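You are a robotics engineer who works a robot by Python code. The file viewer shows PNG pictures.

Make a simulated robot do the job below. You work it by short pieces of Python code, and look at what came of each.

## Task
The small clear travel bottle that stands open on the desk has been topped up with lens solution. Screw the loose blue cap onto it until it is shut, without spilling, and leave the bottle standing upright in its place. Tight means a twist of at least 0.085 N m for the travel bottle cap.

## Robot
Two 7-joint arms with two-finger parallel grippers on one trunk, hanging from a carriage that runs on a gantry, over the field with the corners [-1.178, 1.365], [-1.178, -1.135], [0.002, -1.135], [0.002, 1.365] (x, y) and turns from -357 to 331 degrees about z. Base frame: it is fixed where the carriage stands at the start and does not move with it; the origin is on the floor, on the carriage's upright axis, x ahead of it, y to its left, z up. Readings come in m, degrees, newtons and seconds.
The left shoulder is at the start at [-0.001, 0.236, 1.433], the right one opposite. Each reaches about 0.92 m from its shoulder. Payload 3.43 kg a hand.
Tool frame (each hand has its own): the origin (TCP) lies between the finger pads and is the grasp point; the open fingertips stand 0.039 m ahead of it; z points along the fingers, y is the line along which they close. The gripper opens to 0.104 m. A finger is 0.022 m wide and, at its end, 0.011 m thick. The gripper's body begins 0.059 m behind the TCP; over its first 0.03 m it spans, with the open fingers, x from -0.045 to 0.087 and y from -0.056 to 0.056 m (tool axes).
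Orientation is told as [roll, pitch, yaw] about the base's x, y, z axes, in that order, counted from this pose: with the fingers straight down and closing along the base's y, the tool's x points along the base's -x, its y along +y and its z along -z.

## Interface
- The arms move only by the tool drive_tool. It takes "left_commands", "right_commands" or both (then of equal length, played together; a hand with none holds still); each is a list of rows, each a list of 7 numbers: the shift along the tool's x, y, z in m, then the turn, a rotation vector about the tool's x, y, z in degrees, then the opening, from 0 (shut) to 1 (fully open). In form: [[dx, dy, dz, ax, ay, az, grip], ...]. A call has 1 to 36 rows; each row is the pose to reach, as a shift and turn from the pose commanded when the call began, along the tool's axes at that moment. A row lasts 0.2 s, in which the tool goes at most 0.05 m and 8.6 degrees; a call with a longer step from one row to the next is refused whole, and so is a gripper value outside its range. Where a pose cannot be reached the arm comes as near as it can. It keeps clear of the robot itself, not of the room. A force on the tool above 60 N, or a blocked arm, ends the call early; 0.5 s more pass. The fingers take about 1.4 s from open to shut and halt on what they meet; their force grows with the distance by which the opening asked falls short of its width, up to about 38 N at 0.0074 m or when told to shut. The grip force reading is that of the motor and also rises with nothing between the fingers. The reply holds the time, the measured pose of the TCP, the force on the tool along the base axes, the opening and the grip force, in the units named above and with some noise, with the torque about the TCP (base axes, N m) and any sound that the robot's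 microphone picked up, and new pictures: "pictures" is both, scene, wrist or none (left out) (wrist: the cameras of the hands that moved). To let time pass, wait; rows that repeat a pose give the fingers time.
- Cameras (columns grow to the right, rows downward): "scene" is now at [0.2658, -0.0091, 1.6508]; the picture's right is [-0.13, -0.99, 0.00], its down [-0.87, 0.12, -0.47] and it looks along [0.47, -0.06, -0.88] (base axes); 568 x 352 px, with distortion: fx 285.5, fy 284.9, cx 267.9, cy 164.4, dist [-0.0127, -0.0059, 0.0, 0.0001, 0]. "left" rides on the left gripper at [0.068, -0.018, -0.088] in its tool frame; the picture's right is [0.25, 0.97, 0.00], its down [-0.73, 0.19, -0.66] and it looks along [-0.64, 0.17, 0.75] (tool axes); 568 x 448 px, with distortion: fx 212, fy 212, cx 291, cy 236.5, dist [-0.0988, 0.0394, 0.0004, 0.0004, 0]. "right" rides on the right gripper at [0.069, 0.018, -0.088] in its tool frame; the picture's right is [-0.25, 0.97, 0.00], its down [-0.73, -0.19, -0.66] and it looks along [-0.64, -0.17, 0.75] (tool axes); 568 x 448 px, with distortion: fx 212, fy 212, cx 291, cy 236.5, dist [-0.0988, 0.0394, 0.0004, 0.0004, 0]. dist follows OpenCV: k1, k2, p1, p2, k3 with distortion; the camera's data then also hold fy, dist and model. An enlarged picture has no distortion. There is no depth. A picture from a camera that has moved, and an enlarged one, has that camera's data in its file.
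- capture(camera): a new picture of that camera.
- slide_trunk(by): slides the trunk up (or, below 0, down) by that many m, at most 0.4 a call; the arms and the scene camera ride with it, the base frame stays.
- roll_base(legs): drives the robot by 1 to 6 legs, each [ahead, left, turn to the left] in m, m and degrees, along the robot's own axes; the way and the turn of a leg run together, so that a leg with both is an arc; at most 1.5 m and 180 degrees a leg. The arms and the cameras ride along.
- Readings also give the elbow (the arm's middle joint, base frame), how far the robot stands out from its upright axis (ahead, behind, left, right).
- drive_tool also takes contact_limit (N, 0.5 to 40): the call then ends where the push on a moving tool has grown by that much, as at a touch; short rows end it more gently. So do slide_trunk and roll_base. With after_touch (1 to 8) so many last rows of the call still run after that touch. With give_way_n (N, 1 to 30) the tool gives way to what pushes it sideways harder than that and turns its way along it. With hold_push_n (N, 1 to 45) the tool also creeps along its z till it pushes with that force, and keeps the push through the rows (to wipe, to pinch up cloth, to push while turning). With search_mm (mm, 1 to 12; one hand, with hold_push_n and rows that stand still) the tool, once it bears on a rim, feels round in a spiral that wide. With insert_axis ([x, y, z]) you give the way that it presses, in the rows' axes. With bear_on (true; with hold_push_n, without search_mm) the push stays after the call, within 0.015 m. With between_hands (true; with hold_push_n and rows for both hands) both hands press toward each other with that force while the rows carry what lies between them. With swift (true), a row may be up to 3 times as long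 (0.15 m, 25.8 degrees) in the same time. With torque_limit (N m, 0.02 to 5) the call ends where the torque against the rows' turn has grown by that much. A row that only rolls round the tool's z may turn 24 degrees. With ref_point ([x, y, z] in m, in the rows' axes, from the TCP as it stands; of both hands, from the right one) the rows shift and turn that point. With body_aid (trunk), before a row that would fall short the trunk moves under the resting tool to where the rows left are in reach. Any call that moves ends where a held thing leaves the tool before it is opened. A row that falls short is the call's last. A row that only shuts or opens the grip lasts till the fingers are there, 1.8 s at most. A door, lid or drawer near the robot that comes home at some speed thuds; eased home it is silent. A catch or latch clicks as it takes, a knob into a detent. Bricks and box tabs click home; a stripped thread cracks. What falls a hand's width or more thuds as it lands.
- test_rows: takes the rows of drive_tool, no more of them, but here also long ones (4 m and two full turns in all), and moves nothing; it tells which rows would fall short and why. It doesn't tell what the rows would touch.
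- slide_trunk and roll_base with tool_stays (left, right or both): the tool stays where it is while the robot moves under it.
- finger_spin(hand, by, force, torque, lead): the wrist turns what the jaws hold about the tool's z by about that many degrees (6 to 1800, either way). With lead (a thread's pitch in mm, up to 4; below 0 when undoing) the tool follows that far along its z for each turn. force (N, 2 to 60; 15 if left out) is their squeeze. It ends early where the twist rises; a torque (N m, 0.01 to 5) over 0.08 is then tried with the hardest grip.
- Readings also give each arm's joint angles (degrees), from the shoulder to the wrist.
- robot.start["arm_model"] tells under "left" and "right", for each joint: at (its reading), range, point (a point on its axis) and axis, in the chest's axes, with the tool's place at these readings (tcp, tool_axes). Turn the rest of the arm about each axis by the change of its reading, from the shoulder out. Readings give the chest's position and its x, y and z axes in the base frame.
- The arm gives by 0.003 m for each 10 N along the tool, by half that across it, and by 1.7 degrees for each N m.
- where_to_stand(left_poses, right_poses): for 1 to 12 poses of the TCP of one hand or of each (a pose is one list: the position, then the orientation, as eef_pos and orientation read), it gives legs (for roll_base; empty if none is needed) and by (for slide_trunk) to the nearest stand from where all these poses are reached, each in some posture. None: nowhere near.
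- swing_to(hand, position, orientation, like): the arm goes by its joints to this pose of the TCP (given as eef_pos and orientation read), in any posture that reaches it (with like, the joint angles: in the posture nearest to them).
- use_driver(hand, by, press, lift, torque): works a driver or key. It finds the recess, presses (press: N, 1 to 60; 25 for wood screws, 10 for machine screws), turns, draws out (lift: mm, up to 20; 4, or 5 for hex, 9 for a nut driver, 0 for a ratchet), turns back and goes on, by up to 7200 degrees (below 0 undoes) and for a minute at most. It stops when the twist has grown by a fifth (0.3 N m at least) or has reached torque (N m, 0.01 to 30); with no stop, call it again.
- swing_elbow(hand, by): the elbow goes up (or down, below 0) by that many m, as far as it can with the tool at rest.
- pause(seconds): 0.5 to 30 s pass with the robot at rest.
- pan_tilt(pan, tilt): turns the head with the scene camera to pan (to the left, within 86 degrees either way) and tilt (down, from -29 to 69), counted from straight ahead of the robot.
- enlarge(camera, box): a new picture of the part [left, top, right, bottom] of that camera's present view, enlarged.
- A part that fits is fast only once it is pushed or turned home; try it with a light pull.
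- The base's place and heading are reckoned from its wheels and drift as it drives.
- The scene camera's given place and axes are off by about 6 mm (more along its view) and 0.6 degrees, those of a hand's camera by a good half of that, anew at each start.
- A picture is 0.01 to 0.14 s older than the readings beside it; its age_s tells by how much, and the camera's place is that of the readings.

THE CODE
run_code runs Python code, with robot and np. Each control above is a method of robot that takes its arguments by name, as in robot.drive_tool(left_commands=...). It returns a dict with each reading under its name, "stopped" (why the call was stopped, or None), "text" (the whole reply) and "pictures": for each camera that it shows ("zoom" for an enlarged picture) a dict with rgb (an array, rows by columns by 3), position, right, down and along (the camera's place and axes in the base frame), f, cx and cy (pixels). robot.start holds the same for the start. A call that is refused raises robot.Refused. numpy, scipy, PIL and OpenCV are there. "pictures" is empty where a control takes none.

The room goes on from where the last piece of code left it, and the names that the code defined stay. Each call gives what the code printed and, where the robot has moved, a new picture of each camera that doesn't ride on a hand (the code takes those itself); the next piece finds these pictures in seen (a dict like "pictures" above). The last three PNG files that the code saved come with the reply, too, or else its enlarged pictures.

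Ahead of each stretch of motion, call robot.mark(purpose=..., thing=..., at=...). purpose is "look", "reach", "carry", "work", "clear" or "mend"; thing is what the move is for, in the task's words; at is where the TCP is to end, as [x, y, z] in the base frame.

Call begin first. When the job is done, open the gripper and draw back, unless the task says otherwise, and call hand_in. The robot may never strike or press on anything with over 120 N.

Request:
begin()

```text
The code runs in /workdir/runs/start0.
clock: 0.0
left_eef_pos: [0.4627, 0.1112, 1.0691]
left_orientation: [0.1, 0.1, 0.0]
left_force: [0.2, 0.3, -0.1]
left_moment: [-0.03, -0.01, 0.02]
left_gripper_width: 0.1039
left_grasp_force: 0.0
left_joint angles: [-15.1, 11.6, 11.7, 94.7, 106.0, 163.6, 121.1]
left_elbow: [0.1252, 0.2027, 1.1416]
right_eef_pos: [0.3296, -0.2326, 1.0344]
right_orientation: [0.0, 0.1, 0.0]
right_force: [0.1, -1.3, -0.8]
right_moment: [-0.01, 0.0, -0.04]
right_gripper_width: 0.1041
right_grasp_force: 0.2
right_joint angles: [-0.4, -31.2, 36.4, 107.8, 119.3, 148.6, 119.8]
right_elbow: [-0.033, -0.2374, 1.1373]
trunk travel left (down, up): [-0.447, 0.193]
robot x, y, heading: [-0.0015, 0.0001, -0.1]
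stands out: [0.527, 0.156, 0.323, 0.307]
chest position: [-0.0009, -0.0001, 1.4337]
chest axes: [[1.0, 0.0, 0.0], [0.0, 1.0, 0.0], [0.0, 0.0, 1.0]]
head pan, tilt: [-7.7, 61.6]
at 0 s; pictures: scene
```

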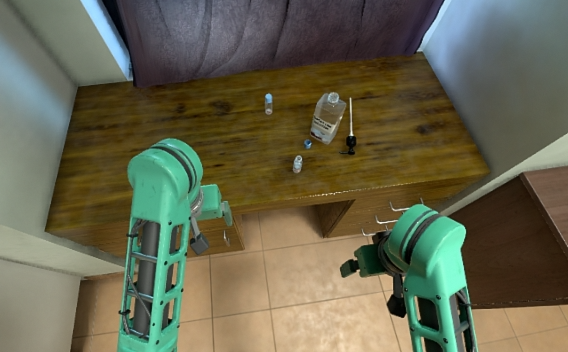

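```python
from PIL import Image
print(robot.start.keys())
print(robot.start['arm_model'])
z=robot.enlarge(camera='scene',box=[250,80,380,185])
print(z['text'])
p=z['pictures']['zoom']; print({k:v for k,v in p.items() if k!='rgb'}, p['rgb'].shape)
Image.fromarray(p['rgb']).save('a.png')
z2=robot.enlarge(camera='scene',box=[275,130,335,180])
p=z2['pictures']['zoom']; print({k:v for k,v in p.items() if k!='rgb'}, p['rgb'].shape)
Image.fromarray(p['rgb']).save('b.png')
```

```text
dict_keys(['stopped', 'text', 'clock', 'left_eef_pos', 'left_orientation', 'left_force', 'left_moment', 'left_gripper_width', 'left_grasp_force', 'left_joint angles', 'left_elbow', 'right_eef_pos', 'right_orientation', 'right_force', 'right_moment', 'right_gripper_width', 'right_grasp_force', 'right_joint angles', 'right_elbow', 'trunk travel left (down, up)', 'robot x, y, heading', 'stands out', 'chest position', 'chest axes', 'head pan, tilt', 'pictures', 'arm_model'])
{'left': {'at': [-15.1, 11.59, 11.67, 94.73, 106.02, 163.65, 121.11], 'range': [[-107.0, 107.0], [-66.0, 124.0], [-26.0, 95.0], [2.0, 147.0], [-164.0, 164.0], [-164.0, 164.0], [-172.0, 172.0]], 'point': [[0.0, 0.2359, 0.1028], [0.0, 0.2359, 0.0], [0.0314, 0.2275, -0.1584], [0.1263, 0.2018, -0.2921], [0.246, 0.1695, -0.2687], [0.4644, 0.1107, -0.1485], [0.4644, 0.1107, -0.2185]], 'axis': [[0.0, 0.0, 1.0], [-0.2604, -0.9655, 0.0], [-0.2604, -0.9655, 0.0], [-0.2604, -0.9655, 0.0], [-0.8526, 0.23, -0.4693], [-0.7413, 0.4475, 0.5002], [0.0, -0.0001, 1.0]], 'slides': [False, False, False, False, False, False, False], 'tcp': [0.4644, 0.1107, -0.363], 'tool_axes': [[-1.0, 0.0001, 0.0], [0.0001, 1.0, 0.0001], [0.0, 0.0001, -1.0]]}, 'right': {'at': [-0.45, -31.17, 36.36, 107.76, 119.34, 148.6, 119.78], 'range': [[-107.0, 107.0], [-66.0, 124.0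], [-26.0, 95.0], [2.0, 147.0], [-164.0, 164.0], [-164.0, 164.0], [-172.0, 172.0]], 'point': [[0.0, -0.2359, 0.1028], [0.0, -0.2359, 0.0], [-0.0837, -0.2366, -0.1383], [-0.0317, -0.2362, -0.296], [0.0939, -0.2352, -0.2836], [0.3297, -0.2333, -0.1837], [0.3297, -0.2333, -0.2537]], 'axis': [[0.0, 0.0, -1.0], [0.0078, -1.0, 0.0], [0.0078, -1.0, 0.0], [0.0078, -1.0, 0.0], [0.9209, 0.0072, 0.3898], [0.7515, 0.4302, -0.5001], [0.0, 0.0001, -1.0]], 'slides': [False, False, False, False, False, False, False], 'tcp': [0.3297, -0.2333, -0.3982], 'tool_axes': [[-1.0, 0.0, 0.0], [0.0, 1.0, 0.0001], [0.0, 0.0001, -1.0]]}}
3.33 times; it has an f, cx and cy of its own
{'position': array([ 0.2658, -0.0091,  1.6508]), 'right': array([-0.1346, -0.9909,  0.    ]), 'down': array([-0.872 ,  0.1184, -0.4749]), 'along': array([ 0.4706, -0.0639, -0.88  ]), 'f': 949.5, 'cx': 126.7, 'cy': 282.1, 'age_s': 0.021} (351, 568, 3)
{'position': array([ 0.2658, -0.0091,  1.6508]), 'right': array([-0.1346, -0.9909,  0.    ]), 'down': array([-0.872 ,  0.1184, -0.4749]), 'along': array([ 0.4706, -0.0639, -0.88  ]), 'f': 1996.9, 'cx': 24.2, 'cy': 241.2, 'age_s': 0.021} (351, 568, 3)
at 0 s; pictures: a.png, b.png
```

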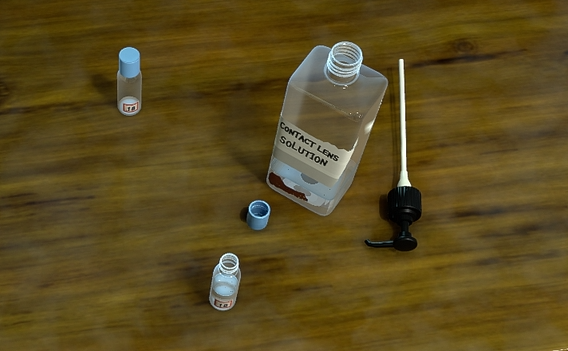

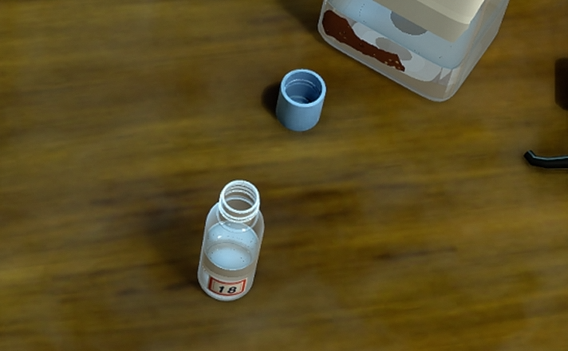

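```python
import cv2, pickle
P={}
def cap_(c):
    r=robot.capture(camera=c); return r['pictures'][c]
def zoom(c,box):
    return robot.enlarge(camera=c,box=[int(v) for v in box])['pictures']['zoom']
def save(p,n): Image.fromarray(p['rgb'] if isinstance(p,dict) else p).save(n)
def info(p): return {k:v for k,v in p.items() if k!='rgb'}
P['s1']=z['pictures']['zoom'];P['s2']=z2['pictures']['zoom']
for c in ['left','right']:
    P[c+'0']=cap_(c); save(P[c+'0'],c+'.png'); print(info(P[c+'0']))
```

```text
{'position': array([0.3956, 0.0925, 1.1567]), 'right': array([-2.516e-01,  9.678e-01,  4.000e-04]), 'down': array([0.7286, 0.1891, 0.6583]), 'along': array([ 0.6371,  0.166 , -0.7528]), 'f': 212.0, 'cx': 291.0, 'cy': 236.5, 'fy': 212.0, 'dist': array([-0.0988,  0.0394,  0.0004,  0.0004,  0.    ]), 'model': 'radial', 'age_s': 0.026}
{'position': array([ 0.2596, -0.2137,  1.123 ]), 'right': array([ 2.539e-01,  9.672e-01, -7.000e-04]), 'down': array([ 0.7291, -0.1909,  0.6571]), 'along': array([ 0.6355, -0.1674, -0.7538]), 'f': 212.0, 'cx': 291.0, 'cy': 236.5, 'fy': 212.0, 'dist': array([-0.0988,  0.0394,  0.0004,  0.0004,  0.    ]), 'model': 'radial', 'age_s': 0.036}
at 0 s; pictures: left.png, right.png
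```

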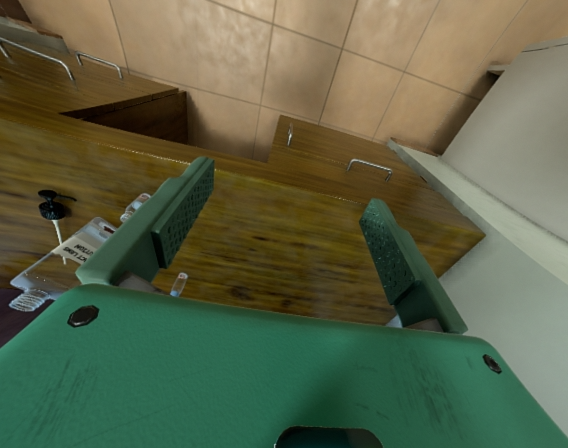

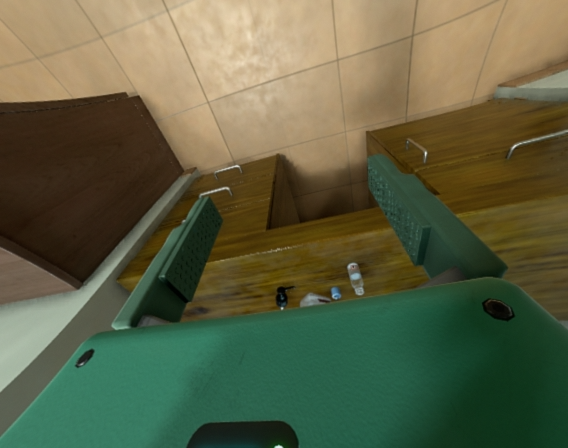

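```python
P['r1']=zoom('right',[290,245,385,320]); save(P['r1'],'r1.png'); print(info(P['r1']))
P['l1']=zoom('left',[100,170,200,310]); save(P['l1'],'l1.png'); print(info(P['l1']))
P['l2']=zoom('left',[0,170,170,320]); save(P['l2'],'l2.png'); print(info(P['l2']))
```

```text
{'position': array([ 0.2596, -0.2137,  1.123 ]), 'right': array([ 2.539e-01,  9.672e-01, -7.000e-04]), 'down': array([ 0.7291, -0.1909,  0.6571]), 'along': array([ 0.6355, -0.1674, -0.7538]), 'f': 1219.8, 'cx': 7.9, 'cy': -48.7, 'age_s': 0.036}
{'position': array([0.3956, 0.0925, 1.1567]), 'right': array([-2.516e-01,  9.678e-01,  4.000e-04]), 'down': array([0.7286, 0.1891, 0.6583]), 'along': array([ 0.6371,  0.166 , -0.7528]), 'f': 635.5, 'cx': 727.8, 'cy': 212.4, 'age_s': 0.026}
{'position': array([0.3956, 0.0925, 1.1567]), 'right': array([-2.516e-01,  9.678e-01,  4.000e-04]), 'down': array([0.7286, 0.1891, 0.6583]), 'along': array([ 0.6371,  0.166 , -0.7528]), 'f': 591.7, 'cx': 880.6, 'cy': 198.3, 'age_s': 0.026}
at 0 s; pictures: r1.png, l1.png, l2.png
```

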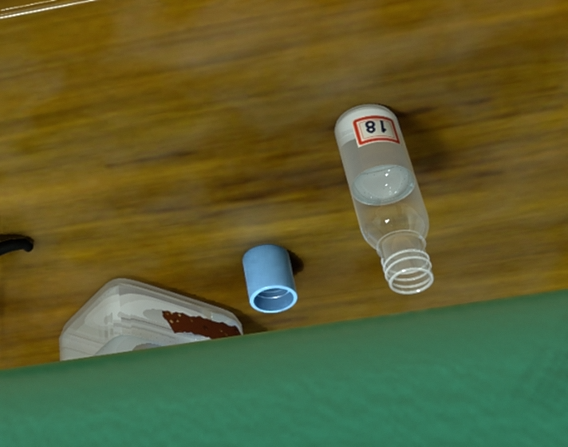

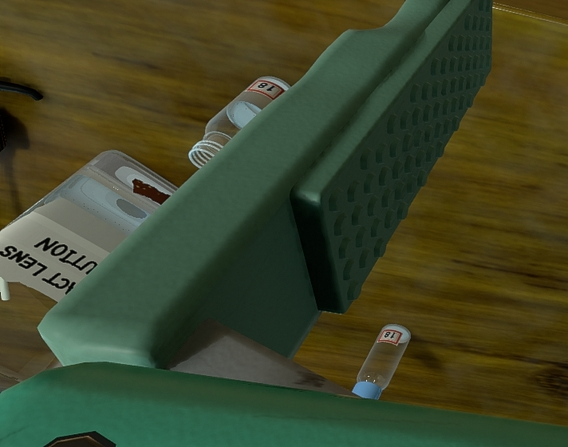

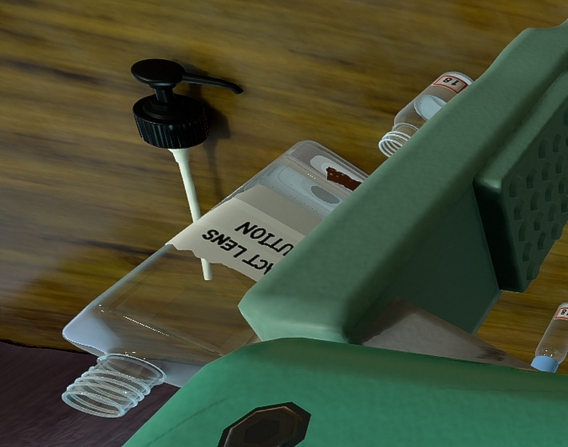

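```python
def ray(p,u,v):
    if 'dist' in p and p.get('dist') is not None:
        K=np.array([[p['f'],0,p['cx']],[0,p['fy'],p['cy']],[0,0,1]])
        x,y=cv2.undistortPoints(np.array([[[u,v]]],float),K,np.array(p['dist'],float))[0,0]
    else:
        x=(u-p['cx'])/p['f']; y=(v-p['cy'])/p['f']
    d=np.array(p['along'])+x*np.array(p['right'])+y*np.array(p['down'])
    return np.array(p['position']),d/np.linalg.norm(d)
def tri(*obs):
    A=np.zeros((3,3));b=np.zeros(3);rs=[ray(*o) for o in obs]
    for o,d in rs:
        M=np.eye(3)-np.outer(d,d);A+=M;b+=M@o
    X=np.linalg.solve(A,b)
    return X.round(4),[round(float(np.linalg.norm(np.cross(X-o,d))),4) for o,d in rs]
def onz(p,u,v,z):
    o,d=ray(p,u,v); return (o+d*(z-o[2])/d[2]).round(4)
def proj(p,X):
    D=np.array(X)-p['position']; x=D@p['right']/(D@p['along']); y=D@p['down']/(D@p['along'])
    if p.get('dist') is not None:
        k1,k2,p1,p2,k3=p['dist'];r2=x*x+y*y;s=1+k1*r2+k2*r2*r2
        x,y=x*s+2*p1*x*y+p2*(r2+2*x*x),y*s+p1*(r2+2*y*y)+2*p2*x*y
    return np.array([p['cx']+p['f']*x,p['cy']+p.get('fy',p['f'])*y]).T
print('mouth',tri((P['s2'],240,197),(P['r1'],411,281)))
print('mouth',tri((P['s2'],240,197),(P['r1'],411,281),(P['l1'],202,159)))
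print('cap top',tri((P['s2'],303,86),(P['r1'],273.5,299)))
print('label',tri((P['s2'],227,289),(P['r1'],376,128),(P['l1'],268,88)))
print('big mouth',tri((P['s1'],346,55),(P['l2'],92,401)))
print('nozzle',tri((P['s1'],366,242),(P['l2'],241,91),(P['r1'],32,245)))
print('label2',tri((P['s1'],129,107),(P['l1'],391,335)))
P['s3']=zoom('scene',[283,148,313,178]); save(P['s3'],'s3.png');print(info(P['s3']))
P['s4']=zoom('scene',[253,88,283,118]); save(P['s4'],'s4.png');print(info(P['s4']))
P['s5']=zoom('scene',[293,133,323,153]); save(P['s5'],'s5.png');print(info(P['s5']))
```

```text
mouth (array([ 0.7053, -0.1674,  0.8443]), [0.0029, 0.0029])
mouth (array([ 0.7079, -0.1669,  0.8391]), [0.0043, 0.003, 0.0036])
cap top (array([ 0.798 , -0.2232,  0.785 ]), [0.0031, 0.0031])
label (array([ 0.6973, -0.164 ,  0.7676]), [0.0052, 0.0031, 0.0041])
big mouth (array([ 0.8474, -0.2981,  0.9621]), [0.0008, 0.0008])
nozzle (array([ 0.7595, -0.336 ,  0.7539]), [0.0052, 0.0049, 0.0044])
label2 (array([ 0.9809, -0.108 ,  0.7538]), [0.0011, 0.0011])
{'position': array([ 0.2658, -0.0091,  1.6508]), 'right': array([-0.1346, -0.9909,  0.    ]), 'down': array([-0.872 ,  0.1184, -0.4749]), 'along': array([ 0.4706, -0.0639, -0.88  ]), 'f': 3336.0, 'cx': -67.7, 'cy': 191.5, 'age_s': 0.021}
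{'position': array([ 0.2658, -0.0091,  1.6508]), 'right': array([-0.1346, -0.9909,  0.    ]), 'down': array([-0.872 ,  0.1184, -0.4749]), 'along': array([ 0.4706, -0.0639, -0.88  ]), 'f': 3326.2, 'cx': 282.3, 'cy': 893.0, 'age_s': 0.021}
{'position': array([ 0.2658, -0.0091,  1.6508]), 'right': array([-0.1346, -0.9909,  0.    ]), 'down': array([-0.872 ,  0.1184, -0.4749]), 'along': array([ 0.4706, -0.0639, -0.88  ]), 'f': 4088.1, 'cx': -291.1, 'cy': 482.4, 'age_s': 0.021}
at 0 s; pictures: s3.png, s4.png, s5.png
```

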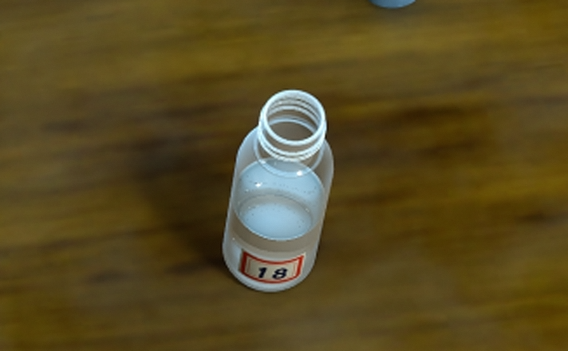

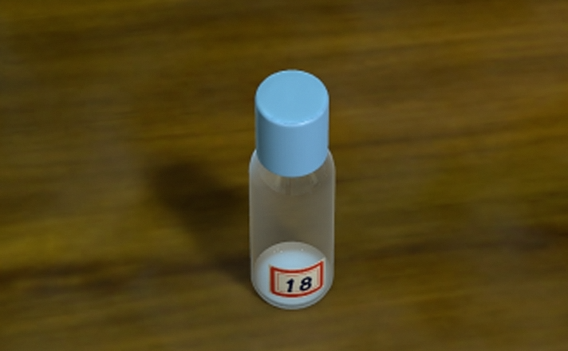

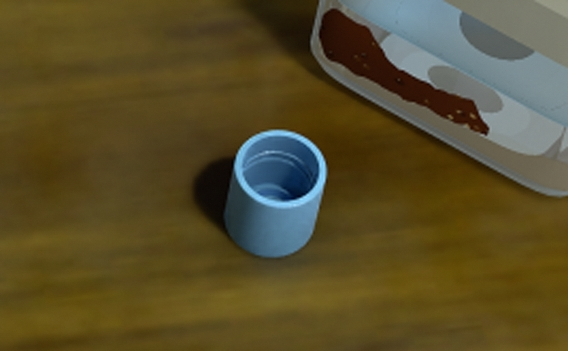

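```python
P['g1']=zoom('scene',[160,165,260,265]); save(P['g1'],'g1.png')
P['g2']=zoom('scene',[325,215,435,325]); save(P['g2'],'g2.png')
P['g3']=zoom('right',[345,140,485,300]); save(P['g3'],'g3.png')
for z_ in (0.745,0.755):
  print(z_,[onz(P['s1'],*uv,z_) for uv in [(267,183),(328,215),(404,243),(404,205),(401,60)]])
s0=robot.start['pictures']['scene']
print([onz(s0,*uv,0.75) for uv in [(46,231),(240,208),(330,194),(490,174),(421,52),(79,87)]])
```

```text
0.745 [array([ 0.8567, -0.252 ,  0.745 ]), array([ 0.8048, -0.3112,  0.745 ]), array([ 0.7576, -0.3861,  0.745 ]), array([ 0.8063, -0.3998,  0.745 ]), array([ 1.0147, -0.4542,  0.745 ])]
0.755 [array([ 0.8502, -0.2493,  0.755 ]), array([ 0.7989, -0.3079,  0.755 ]), array([ 0.7522, -0.382 ,  0.755 ]), array([ 0.8003, -0.3955,  0.755 ]), array([ 1.0064, -0.4493,  0.755 ])]
[array([0.6019, 0.6656, 0.75  ]), array([0.597 , 0.0392, 0.75  ]), array([ 0.6057, -0.2682,  0.75  ]), array([ 0.6027, -0.8519,  0.75  ]), array([ 1.2356, -0.8507,  0.75  ]), array([1.226 , 0.6694, 0.75  ])]
at 0 s; pictures: g1.png, g2.png, g3.png
```

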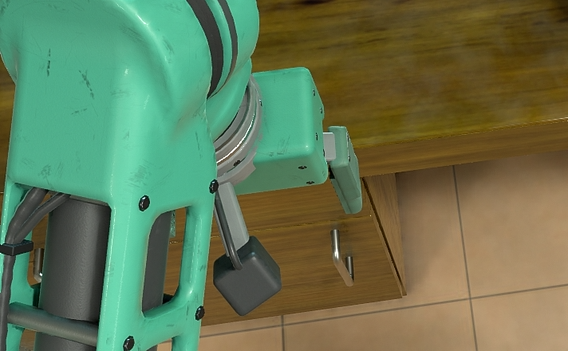

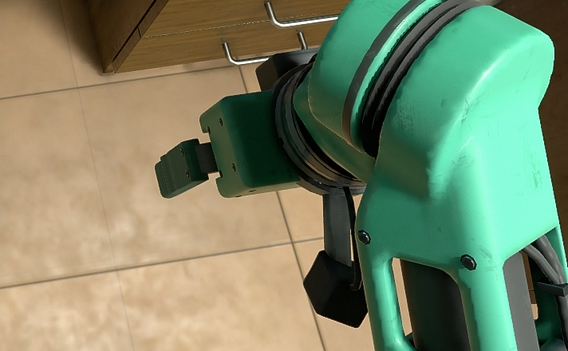

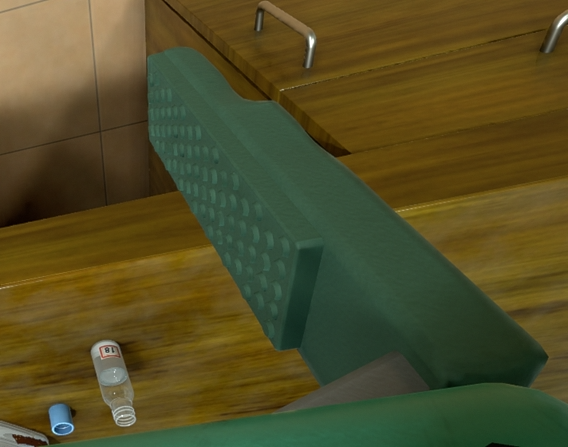

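```python
from scipy.spatial.transform import Rotation as Rot, Slerp
from scipy.optimize import least_squares
R0=np.diag([-1.,1,-1])
def o2R(o): return Rot.from_euler('xyz',o,degrees=True).as_matrix()@R0
def R2o(R): return Rot.from_matrix(R@R0.T).as_euler('xyz',degrees=True)
S=robot.start
def pose(r,h): return np.array(r[h+'_eef_pos']),o2R(r[h+'_orientation'])
def on_tool_y(p,u,v,y,pos,R):
    o,d=ray(p,u,v); o=R.T@(o-pos); d=R.T@d
    return (o+d*(y-o[1])/d[1]).round(4)
pr,Rr=pose(S,'right')
for uv in [(149,55),(149,137),(276,348),(298,243)]:
    print(on_tool_y(P['g3'],*uv,0.052,pr,Rr))
for uv in [(210,197),(223,222),(189,301),(165,277)]:
    print(on_tool_y(P['right0'],*uv,-0.052,pr,Rr))
AM=S['arm_model']
def fk(h,q):
    m=AM[h]; T=np.eye(4); pts=[]
    for i in range(7):
        a=np.array(m['axis'][i]);a=a/np.linalg.norm(a);p=np.array(m['point'][i])
        pts.append(T[:3,:3]@p+T[:3,3])
        R=Rot.from_rotvec(a*np.radians(q[i]-m['at'][i])).as_matrix()
        M=np.eye(4);M[:3,:3]=R;M[:3,3]=p-R@p;T=T@M
    return T[:3,:3]@np.array(m['tcp'])+T[:3,3],T[:3,:3]@np.array(m['tool_axes']).T,np.array(pts)
for h in ['left','right']:
    print(fk(h,[0,90,0,0,0,0,0]))
print(robot.where_to_stand(left_poses=[[0.706,-0.167,0.88,0,0,0]])['text'])
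print(robot.where_to_stand(right_poses=[[0.706,-0.167,0.88,0,0,0]])['text'])
```

```text
[0.0143 0.052  0.0364]
[-0.0071  0.052   0.0377]
[-0.0061  0.052  -0.032 ]
[ 0.0153  0.052  -0.0322]
[ 0.0143 -0.052   0.0341]
[-0.0062 -0.052   0.0325]
[-0.004  -0.052  -0.0337]
[ 0.0149 -0.052  -0.0334]
(array([9.14454133e-01, 2.35872353e-01, 1.09266810e-04]), array([[-7.92275105e-05, -1.27840845e-05,  1.00000000e+00],
       [-1.12007681e-04,  1.00000000e+00,  1.27752092e-05],
       [-9.99999996e-01, -1.12006669e-04, -7.92389419e-05]]), array([[0.00000000e+00, 2.35900000e-01, 1.02800000e-01],
       [0.00000000e+00, 2.35900000e-01, 0.00000000e+00],
       [1.61700565e-01, 2.35983829e-01, 1.76773651e-05],
       [3.23360060e-01, 2.35899903e-01, 3.75462068e-02],
       [4.43821298e-01, 2.35897146e-01, 2.24774689e-05],
       [6.99954135e-01, 2.35880444e-01, 1.20268028e-04],
       [7.69954134e-01, 2.35884957e-01, 1.20713774e-04]]))
(array([ 9.14507816e-01, -2.35925767e-01, -2.48627571e-04]), array([[-1.93065831e-04, -3.05059534e-05,  9.99999986e-01],
       [ 1.52480052e-04,  9.99999993e-01,  3.05353923e-05],
       [-9.99999970e-01,  1.52485945e-04, -1.93061179e-04]]), array([[ 0.00000000e+00, -2.35900000e-01,  1.02800000e-01],
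       [ 0.00000000e+00, -2.35900000e-01,  1.38777878e-17],
       [ 1.61657247e-01, -2.35955891e-01, -3.79890754e-05],
       [ 3.23414703e-01, -2.35970248e-01,  3.74850061e-02],
       [ 4.43911664e-01, -2.35956452e-01, -7.29790911e-05],
       [ 7.00007822e-01, -2.35921344e-01, -2.01138703e-04],
       [ 7.70007819e-01, -2.35915729e-01, -2.20728027e-04]]))
legs: [[0.0, -0.075, 0.0], [0.0, 0.0, -60.0]]
by: -0.2
legs: [[0.0, 0.0, 60.0]]
by: -0.1
at 0 s; pictures: scene
```

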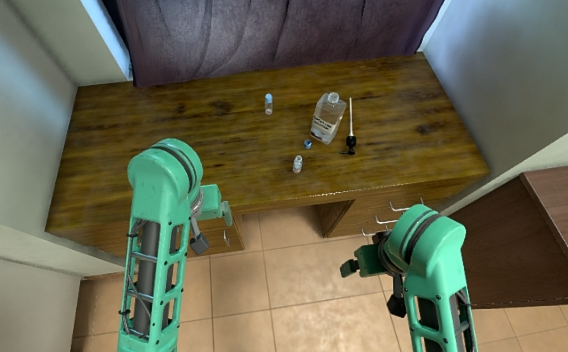

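```python
def up(p,k=2): return cv2.resize(p['rgb'],None,fx=k,fy=k,interpolation=cv2.INTER_CUBIC)
def gam(a,g=0.6): return (255*(a/255.)**g).astype(np.uint8)
P['rfL']=zoom('right',[135,188,255,308]);P['rfR']=zoom('right',[340,150,460,270])
save(gam(up(P['rfL'])),'a.png');save(gam(up(P['rfR'])),'b.png')
P['st']=zoom('scene',[420,150,568,330]); P['rt']=zoom('right',[0,70,220,320])
save(np.vstack([gam(P['st']['rgb']),gam(P['rt']['rgb'])]),'c.png')
```

```text
at 0 s; pictures: a.png, b.png, c.png
```

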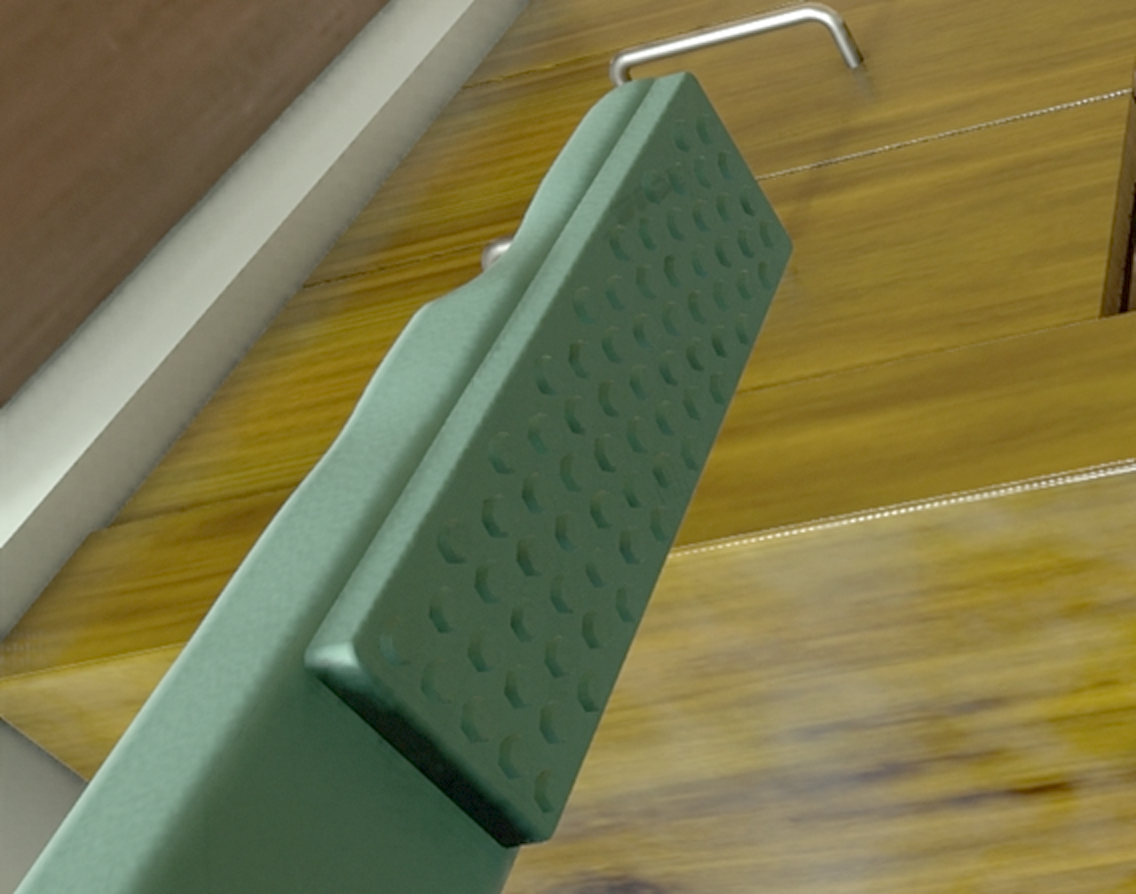

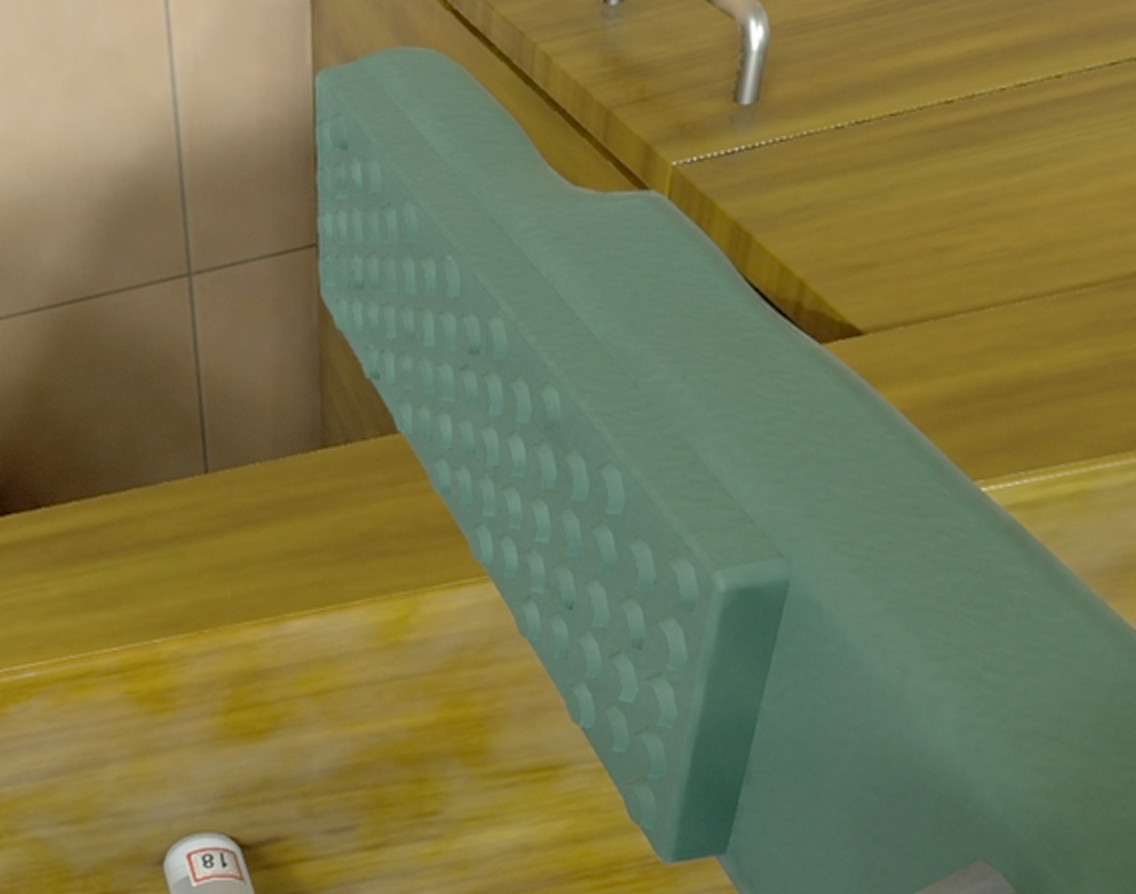

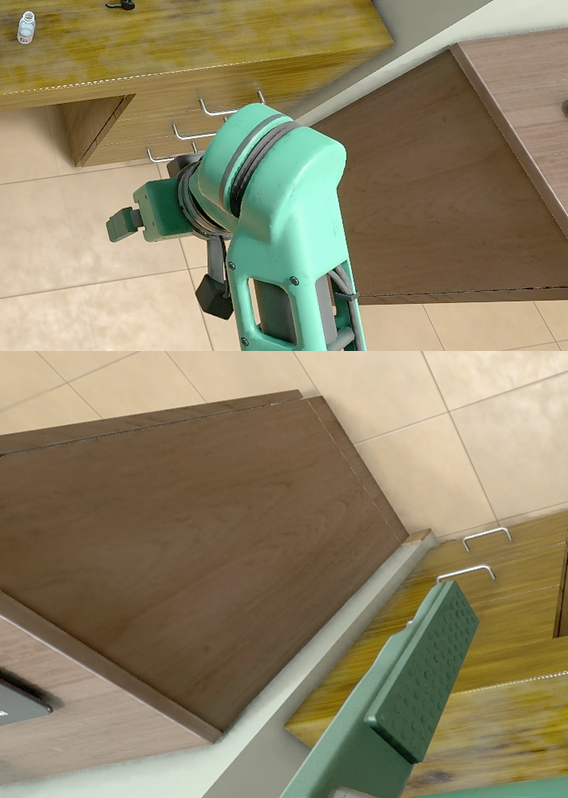

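```python
print('cabinet corner',tri((P['st'],453,45),(P['rt'],220,741-351)))
print(onz(P['rt'],322,397-351,0),onz(P['rt'],408,537-351,0))
rL=[(689,70),(794,245),(549,843),(353,650)]; rR=[(316,72),(321,296),(667,863),(718,577)]
for uv in rL: print(on_tool_y(P['rfL'],uv[0]/2-.25,uv[1]/2-.25,-0.0525,pr,Rr))
for uv in rR: print(on_tool_y(P['rfR'],uv[0]/2-.25,uv[1]/2-.25,0.0525,pr,Rr))
print(Rr.T@(P['rfL']['position']-pr), Rr.T@P['rfL']['along'])
P['lfL']=zoom('left',[120,150,240,275]);P['lfR']=zoom('left',[335,190,455,315])
save(gam(up(P['lfL'])),'a.png');save(gam(up(P['lfR'])),'b.png')
```

```text
cabinet corner (array([ 0.5767, -0.9208,  0.79  ]), [0.0021, 0.0021])
[ 0.1912 -0.9262  0.    ] [ 0.5801 -0.9324  0.    ]
[ 0.0147 -0.0525  0.0348]
[-0.0065 -0.0525  0.035 ]
[-0.0062 -0.0525 -0.0332]
[ 0.0148 -0.0525 -0.0327]
[0.0127 0.0525 0.0399]
[-0.009   0.0525  0.0397]
[-0.0071  0.0525 -0.0318]
[ 0.0142  0.0525 -0.0312]
[ 0.07015453  0.0189     -0.08847769] [-0.63681466 -0.1674      0.7526897 ]
at 0 s; pictures: a.png, b.png
```

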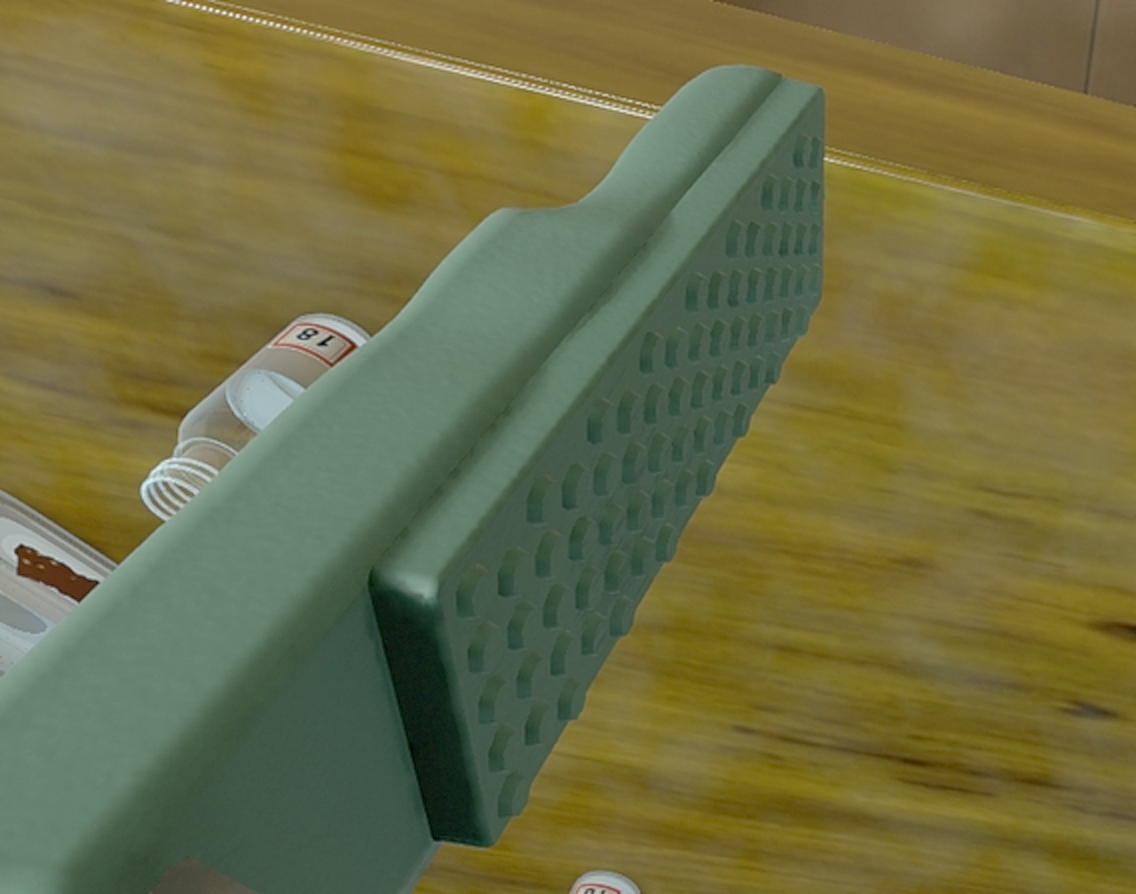

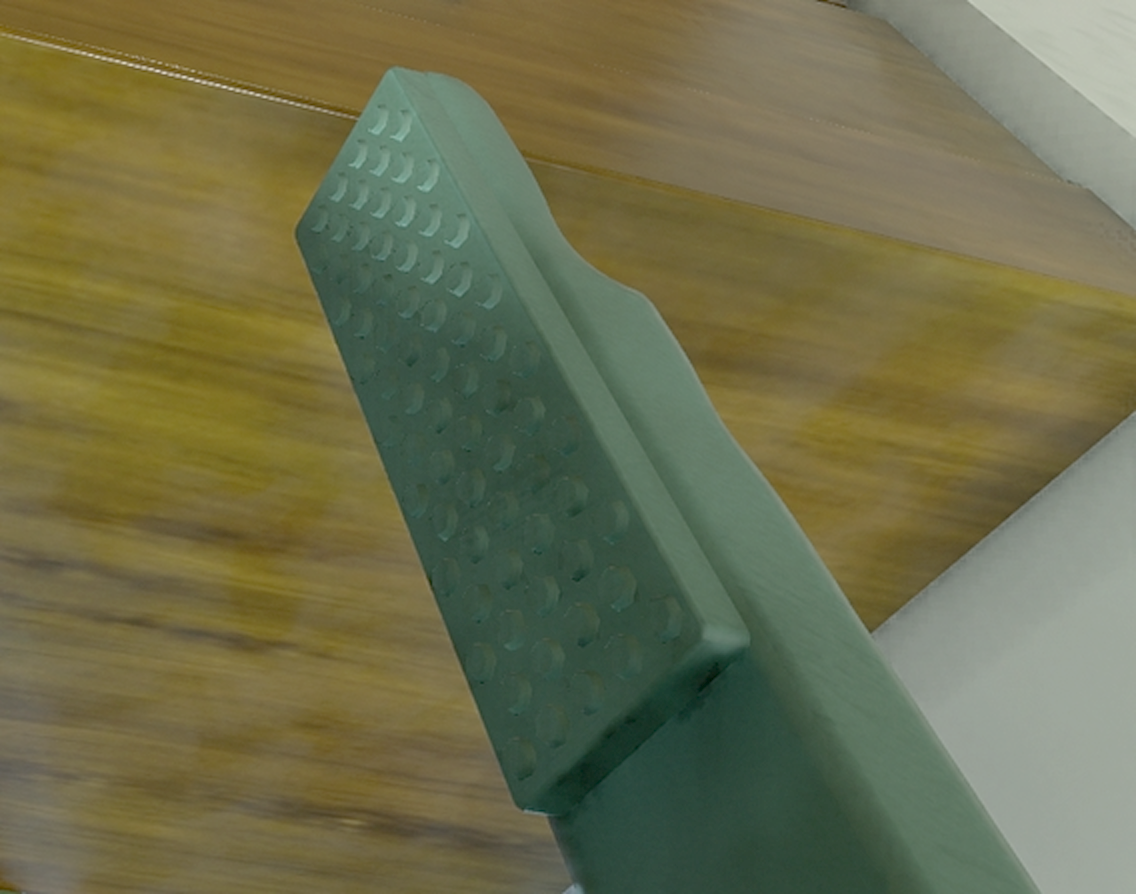

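```python
lL=[(823,86),(821,301),(492,848),(438,587)]; lR=[(391,65),(294,235),(519,812),(703,636)]
def nrm(p,u,v): return np.array([(u-p['cx'])/p['f'],(v-p['cy'])/p['f']])
def camR(p): return np.array([p['right'],p['down'],p['along']]).T
pl,Rl=pose(S,'left')
nom={'right':(np.array([0.069,0.018,-0.088]),Rr.T@camR(P['rfL'])),'left':(np.array([0.068,-0.018,-0.088]),Rl.T@camR(P['lfL']))}
print(Rl.T@(P['lfL']['position']-pl))
obs=[]
for h,k,L,s in [('right','rfL',rL,-1),('right','rfR',rR,1),('left','lfL',lL,-1),('left','lfR',lR,1)]:
    for i,uv in enumerate(L): obs.append((h,s,i,nrm(P[k],uv[0]/2-.25,uv[1]/2-.25),0.104))
def unpack(x):
    return {h:(nom[h][0]+x[6*j:6*j+3],Rot.from_rotvec(x[6*j+3:6*j+6]).as_matrix()@nom[h][1]) for j,h in enumerate(['right','left'])}
def res(x):
    C=unpack(x); hw,z1,z2,dy=x[12:16]; r=[]
    for h,s,i,n,w in obs:
        X=np.array([[hw,-hw,-hw,hw][i],s*(w/2+dy),[z2,z2,z1,z1][i]])
        c=C[h][1].T@(X-C[h][0]); r+=list((c[:2]/c[2]-n)/0.0015)
    for j in range(2): r+=list(x[6*j:6*j+3]/0.003)+list(x[6*j+3:6*j+6]/0.005)
    r+=[(z2-0.0385)/0.0007,(dy-0.0004)/0.0005]
    return np.array(r)
f=least_squares(res,np.r_[np.zeros(12),0.011,-0.032,0.039,0])
print(f.x.round(4),f.cost,res(f.x).round(1))
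CAM=unpack(f.x)
def Rz(a): return Rot.from_euler('z',a,degrees=True).as_matrix()
def toolR(t,yaw,roll=0): # tilt from vertical toward heading yaw; roll about tool z
    return Rz(yaw)@Rot.from_euler('y',-t,degrees=True).as_matrix()@R0@Rz(roll)
def ik(h,pos,R,st,q0):
    y0,th,zs=st; Rb=Rz(th); pc=Rb.T@(np.array(pos)-[0,y0,zs]); Rc=Rb.T@R
    rg=np.array(AM[h]['range'])
    def r(q):
        p,Rq,_=fk(h,q); return np.r_[(p-pc)*1000,Rot.from_matrix(Rq@Rc.T).as_rotvec()*300,(q-q0)*0.002,(q[2]-0.3*(q[3]-12))*0.01]
    f=least_squares(r,np.clip(q0,rg[:,0]+1.1,rg[:,1]-1.1),bounds=(rg[:,0]+1,rg[:,1]-1))
    return f.x.round(0),round(float(np.linalg.norm(f.fun[:6])),1),round(float(np.linalg.norm(pc-0.2145*Rc[:,2]-AM[h]['point'][1])),3)
capc=np.array([0.798,-0.223,0.77]); bot=np.array([0.706,-0.167,0.79])
Rp=toolR(52,27); pp=capc-Rp@[0.011,0,0.039]
Rh=toolR(62,25); ph=bot-Rh@[0,0,0.022]
print(robot.where_to_stand(left_poses=[[0.706,-0.167,0.90,0,0,0],[0.706,-0.167,0.865,0,0,0]],right_poses=[list(pp)+list(R2o(Rp)),list(ph)+list(R2o(Rh))])['text'])
for st in [(-0.24,-10,1.02),(-0.24,-12,1.06),(-0.22,-8,1.08),(-0.26,-15,1.12),(-0.2,0,1.12),(-0.2,10,1.12)]:
    print(st)
    print(' pick',ik('right',pp,Rp,st,np.array([0,60,10,40,120,60,120.])))
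    print(' hold',ik('right',ph,Rh,st,np.array([0,60,10,40,120,60,120.])))
    print(' screw',ik('left',[0.706,-0.167,0.9],R0,st,np.array([0,60,10,40,120,130,120.])))
```

```text
[ 0.06725279 -0.01854729 -0.08751526]
[-0.0032  0.001   0.0005 -0.0061  0.0082  0.0007 -0.     -0.0004  0.0014
  0.0077  0.003  -0.0005  0.0107 -0.0305  0.0384  0.0006] 11.470529370158417 [ 0.4  0.  -0.3  0.7  0.9 -0.9 -0.9  0.4  0.3 -0.6  0.2 -0.1 -1.1 -0.7
  0.7  0.9  0.7  0.2 -0.1 -1.   0.   0.5 -0.3  0.5  0.3  1.1 -0.5 -0.4
 -1.2 -0.5  1.1 -0.7 -1.1  0.3  0.2 -1.2  1.6  0.1 -0.  -0.1  0.5  1.5
  0.6 -0.1 -0.2  0.5]
legs: None
by: None
(-0.24, -10, 1.02)
 pick (array([-27.,  66., -13.,  52., 163.,  64., 156.]), 44.8, 0.692)
 hold (array([-33.,  46., -13.,  80., 163.,  60., 163.]), 15.3, 0.61)
 screw (array([ -3.,  77.,   6.,  30., 119., 149., 132.]), 0.0, 0.69)
(-0.24, -12, 1.06)
 pick (array([-29.,  66., -13.,  45., 163.,  56., 160.]), 53.1, 0.705)
 hold (array([-35.,  45., -13.,  75., 163.,  54., 167.]), 22.0, 0.626)
 screw (array([ -2.,  68.,   8.,  38., 118., 151., 131.]), 0.0, 0.678)
(-0.22, -8, 1.08)
 pick (array([-24.,  60., -13.,  53., 163.,  59., 158.]), 53.3, 0.69)
 hold (array([-30.,  40., -13.,  80., 163.,  54., 166.]), 25.0, 0.611)
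 screw (array([ -7.,  77.,   3.,  24., 131., 132., 146.]), 0.0, 0.698)
(-0.26, -15, 1.12)
 pick (array([-34.,  72., -13.,  26., 163.,  38., 171.]), 61.8, 0.733)
 hold (array([-39.,  47., -13.,  63., 163.,  44., 171.]), 28.0, 0.66)
 screw (array([  3.,  56.,  11.,  46., 119., 149., 131.]), 0.0, 0.659)
(-0.2, 0, 1.12)
 pick (array([-16.,  51., -13.,  64., 163.,  61., 157.]), 53.5, 0.665)
 hold (array([-22.,  32., -13.,  87., 163.,  52., 167.]), 27.6, 0.59)
 screw (array([-16.,  90., -13.,  19., 143., 113., 159.]), 23.2, 0.735)
(-0.2, 10, 1.12)
 pick (array([ -6.,  42., -13.,  77., 163.,  68., 153.]), 44.8, 0.626)
 hold (array([-13.,  25., -13.,  96., 163.,  55., 166.]), 21.2, 0.553)
 screw (array([-25.,  89., -13.,  19., 145., 108., 160.]), 54.5, 0.773)
at 0 s; pictures: scene
```

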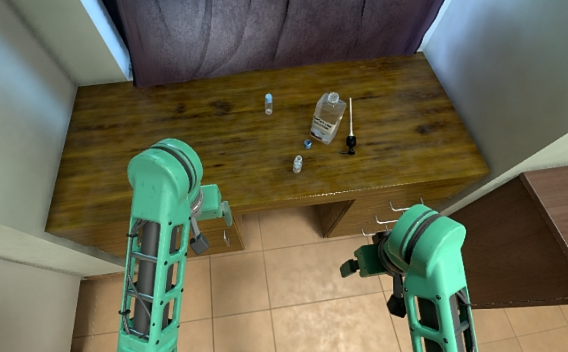

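```python
st1=(-0.24,0,1.13); st2=(-0.24,-15,1.13)
qn=np.array([0,60,10,40,20,-60,20.]); qp=np.array([0,60,10,40,120,130,120.])
qpick=ik('right',pp,Rp,st1,qn); qhold=ik('right',ph,Rh,st2,qn); qscr=ik('left',[0.706,-0.167,0.9],R0,st2,qp)
print(qpick,qhold,qscr,ik('left',[0.706,-0.167,0.9],R0,st2,np.array([0,60,10,40,60,-130,60.])),sep='\n')
t=52; dA=np.array([np.sin(np.radians(t)),0,np.cos(np.radians(t))]); cA=np.array([0.011,0,0.039])
def Bfrom(pA,RA,sg,gap=0.003):
    zB=-RA@dA; xB=sg*RA[:,1]; RB=np.array([xB,np.cross(zB,xB),zB]).T
    return pA+RA@cA-zB*(0.039+gap),RB
ql0=np.array(S['left_joint angles'])
W=np.array([1,1,.7,.7,.4,.4,.25])
def opt(st,sg,qB0,qs,xmin=0.62):
    y0,th,zs=st;Rb=Rz(th);o=np.array([0,y0,zs])
    rg=np.vstack([AM['right']['range'],AM['left']['range']])
    def r(x):
        pA,RA,JA=fk('right',x[:7]);pB,RB,JB=fk('left',x[7:]);p2,R2=Bfrom(pA,RA,sg)
        c=o+Rb@(pA+RA@cA); w=o+Rb@JA[5]
        return np.r_[(pB-p2)*3000,Rot.from_matrix(RB@R2.T).as_rotvec()*1000,.05*W*(x[:7]-qpick[0]),.05*W*(x[:7]-qhold[0]),.05*W*(x[7:]-ql0),.05*W*(x[7:]-qs),
            300*min(0,c[0]-xmin),300*min(0,c[2]-0.93),300*min(0,w[2]-0.85),20*(c[1]+0.22),(x[2]-0.3*(x[3]-12))*.2,(x[9]-0.3*(x[10]-12))*.2]
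    best=None
    for a in ([0,40,10,70,120,-80,60],[0,40,10,70,120,-80,-100]):
        f=least_squares(r,np.r_[a,qB0].astype(float),bounds=(rg[:,0]+10,rg[:,1]-10),max_nfev=150)
        if best is None or f.cost<best.cost: best=f
    x=best.x;pA,RA,JA=fk('right',x[:7]);pB,RB,JB=fk('left',x[7:])
    print(st,sg,round(best.cost,1),x.round(0),'\n   c',(o+Rb@(pA+RA@cA)).round(3),'zA',(Rb@RA[:,2]).round(2),'xA',(Rb@RA[:,0]).round(2),'zB',(Rb@RB[:,2]).round(2),'xB',(Rb@RB[:,0]).round(2),'wA',(o+Rb@JA[5]).round(2),'elbA',(o+Rb@JA[3]).round(2))
    return x
for st in (st1,st2):
  for sg in (1,-1):
    opt(st,sg,[0,40,10,70,140,120,100],qscr[0])
    opt(st,sg,[0,40,10,70,90,-110,0],np.array([3,56,11,46,61,-149,72]))
```

```text
(array([-15.,  46.,   8.,  39.,  27., -49.,  -5.]), 0.0, 0.676)
(array([-35.,  36.,  10.,  48.,  18., -37.,   0.]), 0.0, 0.657)
(array([  1.,  57.,  10.,  45., 122., 145., 136.]), 0.0, 0.663)
(array([   1.,   57.,   10.,   44.,   58., -145.,   71.]), 0.0, 0.663)
(-0.24, 0, 1.13) 1 19.0 [-24.  41.   7.  37. -17. 111.  41. -12.  72.  12.  45. 154. 154. 162.] 
   c [ 0.62  -0.283  1.092] zA [ 0.21 -0.26  0.94] xA [-0.14  0.94  0.3 ] zB [-0.02 -0.58 -0.81] xB [-0.97 -0.19  0.16] wA [ 0.57 -0.23  0.85] elbA [ 0.23 -0.38  0.93]
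(-0.24, 0, 1.13) 1 20.1 [ -4.  48.  12.  49.  91. -88.  45.   0.  27.  14.  61. 119. -65. 119.] 
   c [ 0.72  -0.205  0.99 ] zA [ 0.33  0.9  -0.29] xA [-0.94  0.31 -0.12] zB [ 0.54 -0.8   0.27] xB [-0.02  0.31  0.95] wA [ 0.65 -0.44  1.06] elbA [ 0.28 -0.46  0.97]
(-0.24, 0, 1.13) -1 11.6 [ -8.  31.  13.  56. 131. -75.  72.  -5.  46.  18.  72. 154. 139. 110.] 
   c [ 0.655 -0.173  1.024] zA [0.28 0.88 0.38] xA [-0.68 -0.1   0.73] zB [ 0.36 -0.46 -0.81] xB [-0.68  0.46 -0.57] wA [ 0.59 -0.4   0.92] elbA [ 0.22 -0.45  0.9 ]
(-0.24, 0, 1.13) -1 22.9 [ -4.  48.  11.  47.  90. -91.  68.   2.  27.  14.  63. 103. -73. -26.] 
   c [ 0.713 -0.206  0.945] zA [ 0.29  0.89 -0.37] xA [-0.87  0.4   0.28] zB [ 0.51 -0.86  0.  ] xB [-0.4  -0.24 -0.89] wA [ 0.65 -0.43  1.03] elbA [ 0.28 -0.46  0.97]
(-0.24, -15, 1.13) 1 25.5 [-35.  44.   6.  33.   2.  94.  44.  -1.  89.   4.  17. 154. 154. 162.] 
   c [ 0.644 -0.33   1.06 ] zA [ 0.46 -0.36  0.81] xA [0.03 0.92 0.38] zB [-0.31 -0.51 -0.8 ] xB [-0.89 -0.15  0.43] wA [ 0.53 -0.25  0.85] elbA [ 0.18 -0.38  0.94]
(-0.24, -15, 1.13) 1 20.4 [-16.  53.  13.  52.  82. -78.  38.  14.  25.  16.  67. 130. -75. 117.] 
   c [ 0.713 -0.244  1.073] zA [ 0.55  0.81 -0.23] xA [-0.82  0.45 -0.35] zB [ 0.31 -0.85  0.42] xB [-0.18  0.38  0.91] wA [ 0.58 -0.45  1.13] elbA [ 0.23 -0.46  1.  ]
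(-0.24, -15, 1.13) -1 9.6 [-19.  33.  12.  52. 119. -65.  79.  10.  43.  17.  69. 153. 154.  99.] 
   c [ 0.663 -0.211  0.969] zA [0.5  0.84 0.22] xA [-0.49  0.07  0.87] zB [ 0.08 -0.57 -0.82] xB [-0.72  0.54 -0.45] wA [ 0.54 -0.43  0.9 ] elbA [ 0.17 -0.45  0.9 ]
(-0.24, -15, 1.13) -1 23.3 [-16.  51.  12.  49.  82. -78.  61.  16.  27.  16.  69. 112. -86. -26.] 
   c [ 0.715 -0.245  1.024] zA [ 0.53  0.8  -0.27] xA [-0.81  0.57  0.11] zB [ 0.31 -0.95  0.08] xB [-0.24 -0.16 -0.96] wA [ 0.59 -0.46  1.09] elbA [ 0.23 -0.46  0.99]
at 0 s; pictures: none, as the robot has not moved
```

```python
xh=opt(st2,-1,[0,40,10,70,140,120,100],qscr[0])
robot.mark(purpose='reach',thing='loose blue cap',at=[0.76,-0.243,0.80])
r=robot.roll_base(legs=[[0,-0.24,0]]); print(r['text']); last=r; r_roll=r
sc=r['pictures']['scene']; print(info(sc))
def zat(c,X,half,ref=None):
    p=ref or cap_(c); u,v=proj(p,X); H,Wd=p['rgb'].shape[:2]
    hw=half*Wd/H
    return zoom(c,[max(0,u-hw),max(0,v-half),min(Wd,u+hw),min(H,v+half)])
P['t1']=zat('scene',[0.75,-0.195,0.79],28); save(up(P['t1']),'a.png')
P['tl']=zat('left',[0.75,-0.195,0.79],45); save(up(P['tl']),'b.png')
P['tr']=zat('right',[0.75,-0.195,0.79],45); save(up(P['tr']),'c.png')
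```

```text
(-0.24, -15, 1.13) -1 9.6 [-19.  33.  12.  52. 119. -65.  79.  10.  43.  17.  69. 153. 154.  99.] 
   c [ 0.663 -0.211  0.969] zA [0.5  0.84 0.22] xA [-0.49  0.07  0.87] zB [ 0.08 -0.57 -0.82] xB [-0.72  0.54 -0.45] wA [ 0.54 -0.43  0.9 ] elbA [ 0.17 -0.45  0.9 ]
clock: 2.0
left_eef_pos: [0.4634, -0.1284, 1.0706]
left_orientation: [0.1, -0.1, -0.2]
left_force: [-0.3, -0.7, 0.1]
left_moment: [0.04, -0.01, 0.04]
left_gripper_width: 0.1039
left_grasp_force: 0.0
left_joint angles: [-15.1, 11.6, 11.7, 94.7, 106.0, 163.6, 121.1]
left_elbow: [0.1226, -0.0371, 1.1414]
right_eef_pos: [0.3271, -0.4716, 1.0357]
right_orientation: [0.0, -0.1, -0.2]
right_force: [-0.8, -1.2, 0.3]
right_moment: [0.0, -0.01, 0.02]
right_gripper_width: 0.1041
right_grasp_force: 0.1
right_joint angles: [-0.5, -31.2, 36.4, 107.8, 119.3, 148.6, 119.8]
right_elbow: [-0.0324, -0.4729, 1.1387]
trunk travel left (down, up): [-0.447, 0.193]
robot x, y, heading: [-0.002, -0.2356, -0.1]
stands out: [0.527, 0.156, 0.323, 0.307]
chest position: [-0.0013, -0.2367, 1.4344]
chest axes: [[1.0, -0.0044, 0.0], [0.0044, 1.0, -0.0002], [0.0, 0.0002, 1.0]]
head pan, tilt: [-7.7, 61.6]
{'position': array([ 0.2653, -0.2473,  1.6508]), 'right': array([-1.389e-01, -9.903e-01,  2.000e-04]), 'down': array([-0.8715,  0.1221, -0.475 ]), 'along': array([ 0.4703, -0.0661, -0.88  ]), 'f': 285.5, 'cx': 267.9, 'cy': 164.4, 'fy': 284.9, 'dist': array([-0.0127, -0.0059,  0.    ,  0.0001,  0.    ]), 'model': 'radial', 'age_s': 0.027}
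at 2 s; pictures: scene, a.png, b.png, c.png
```

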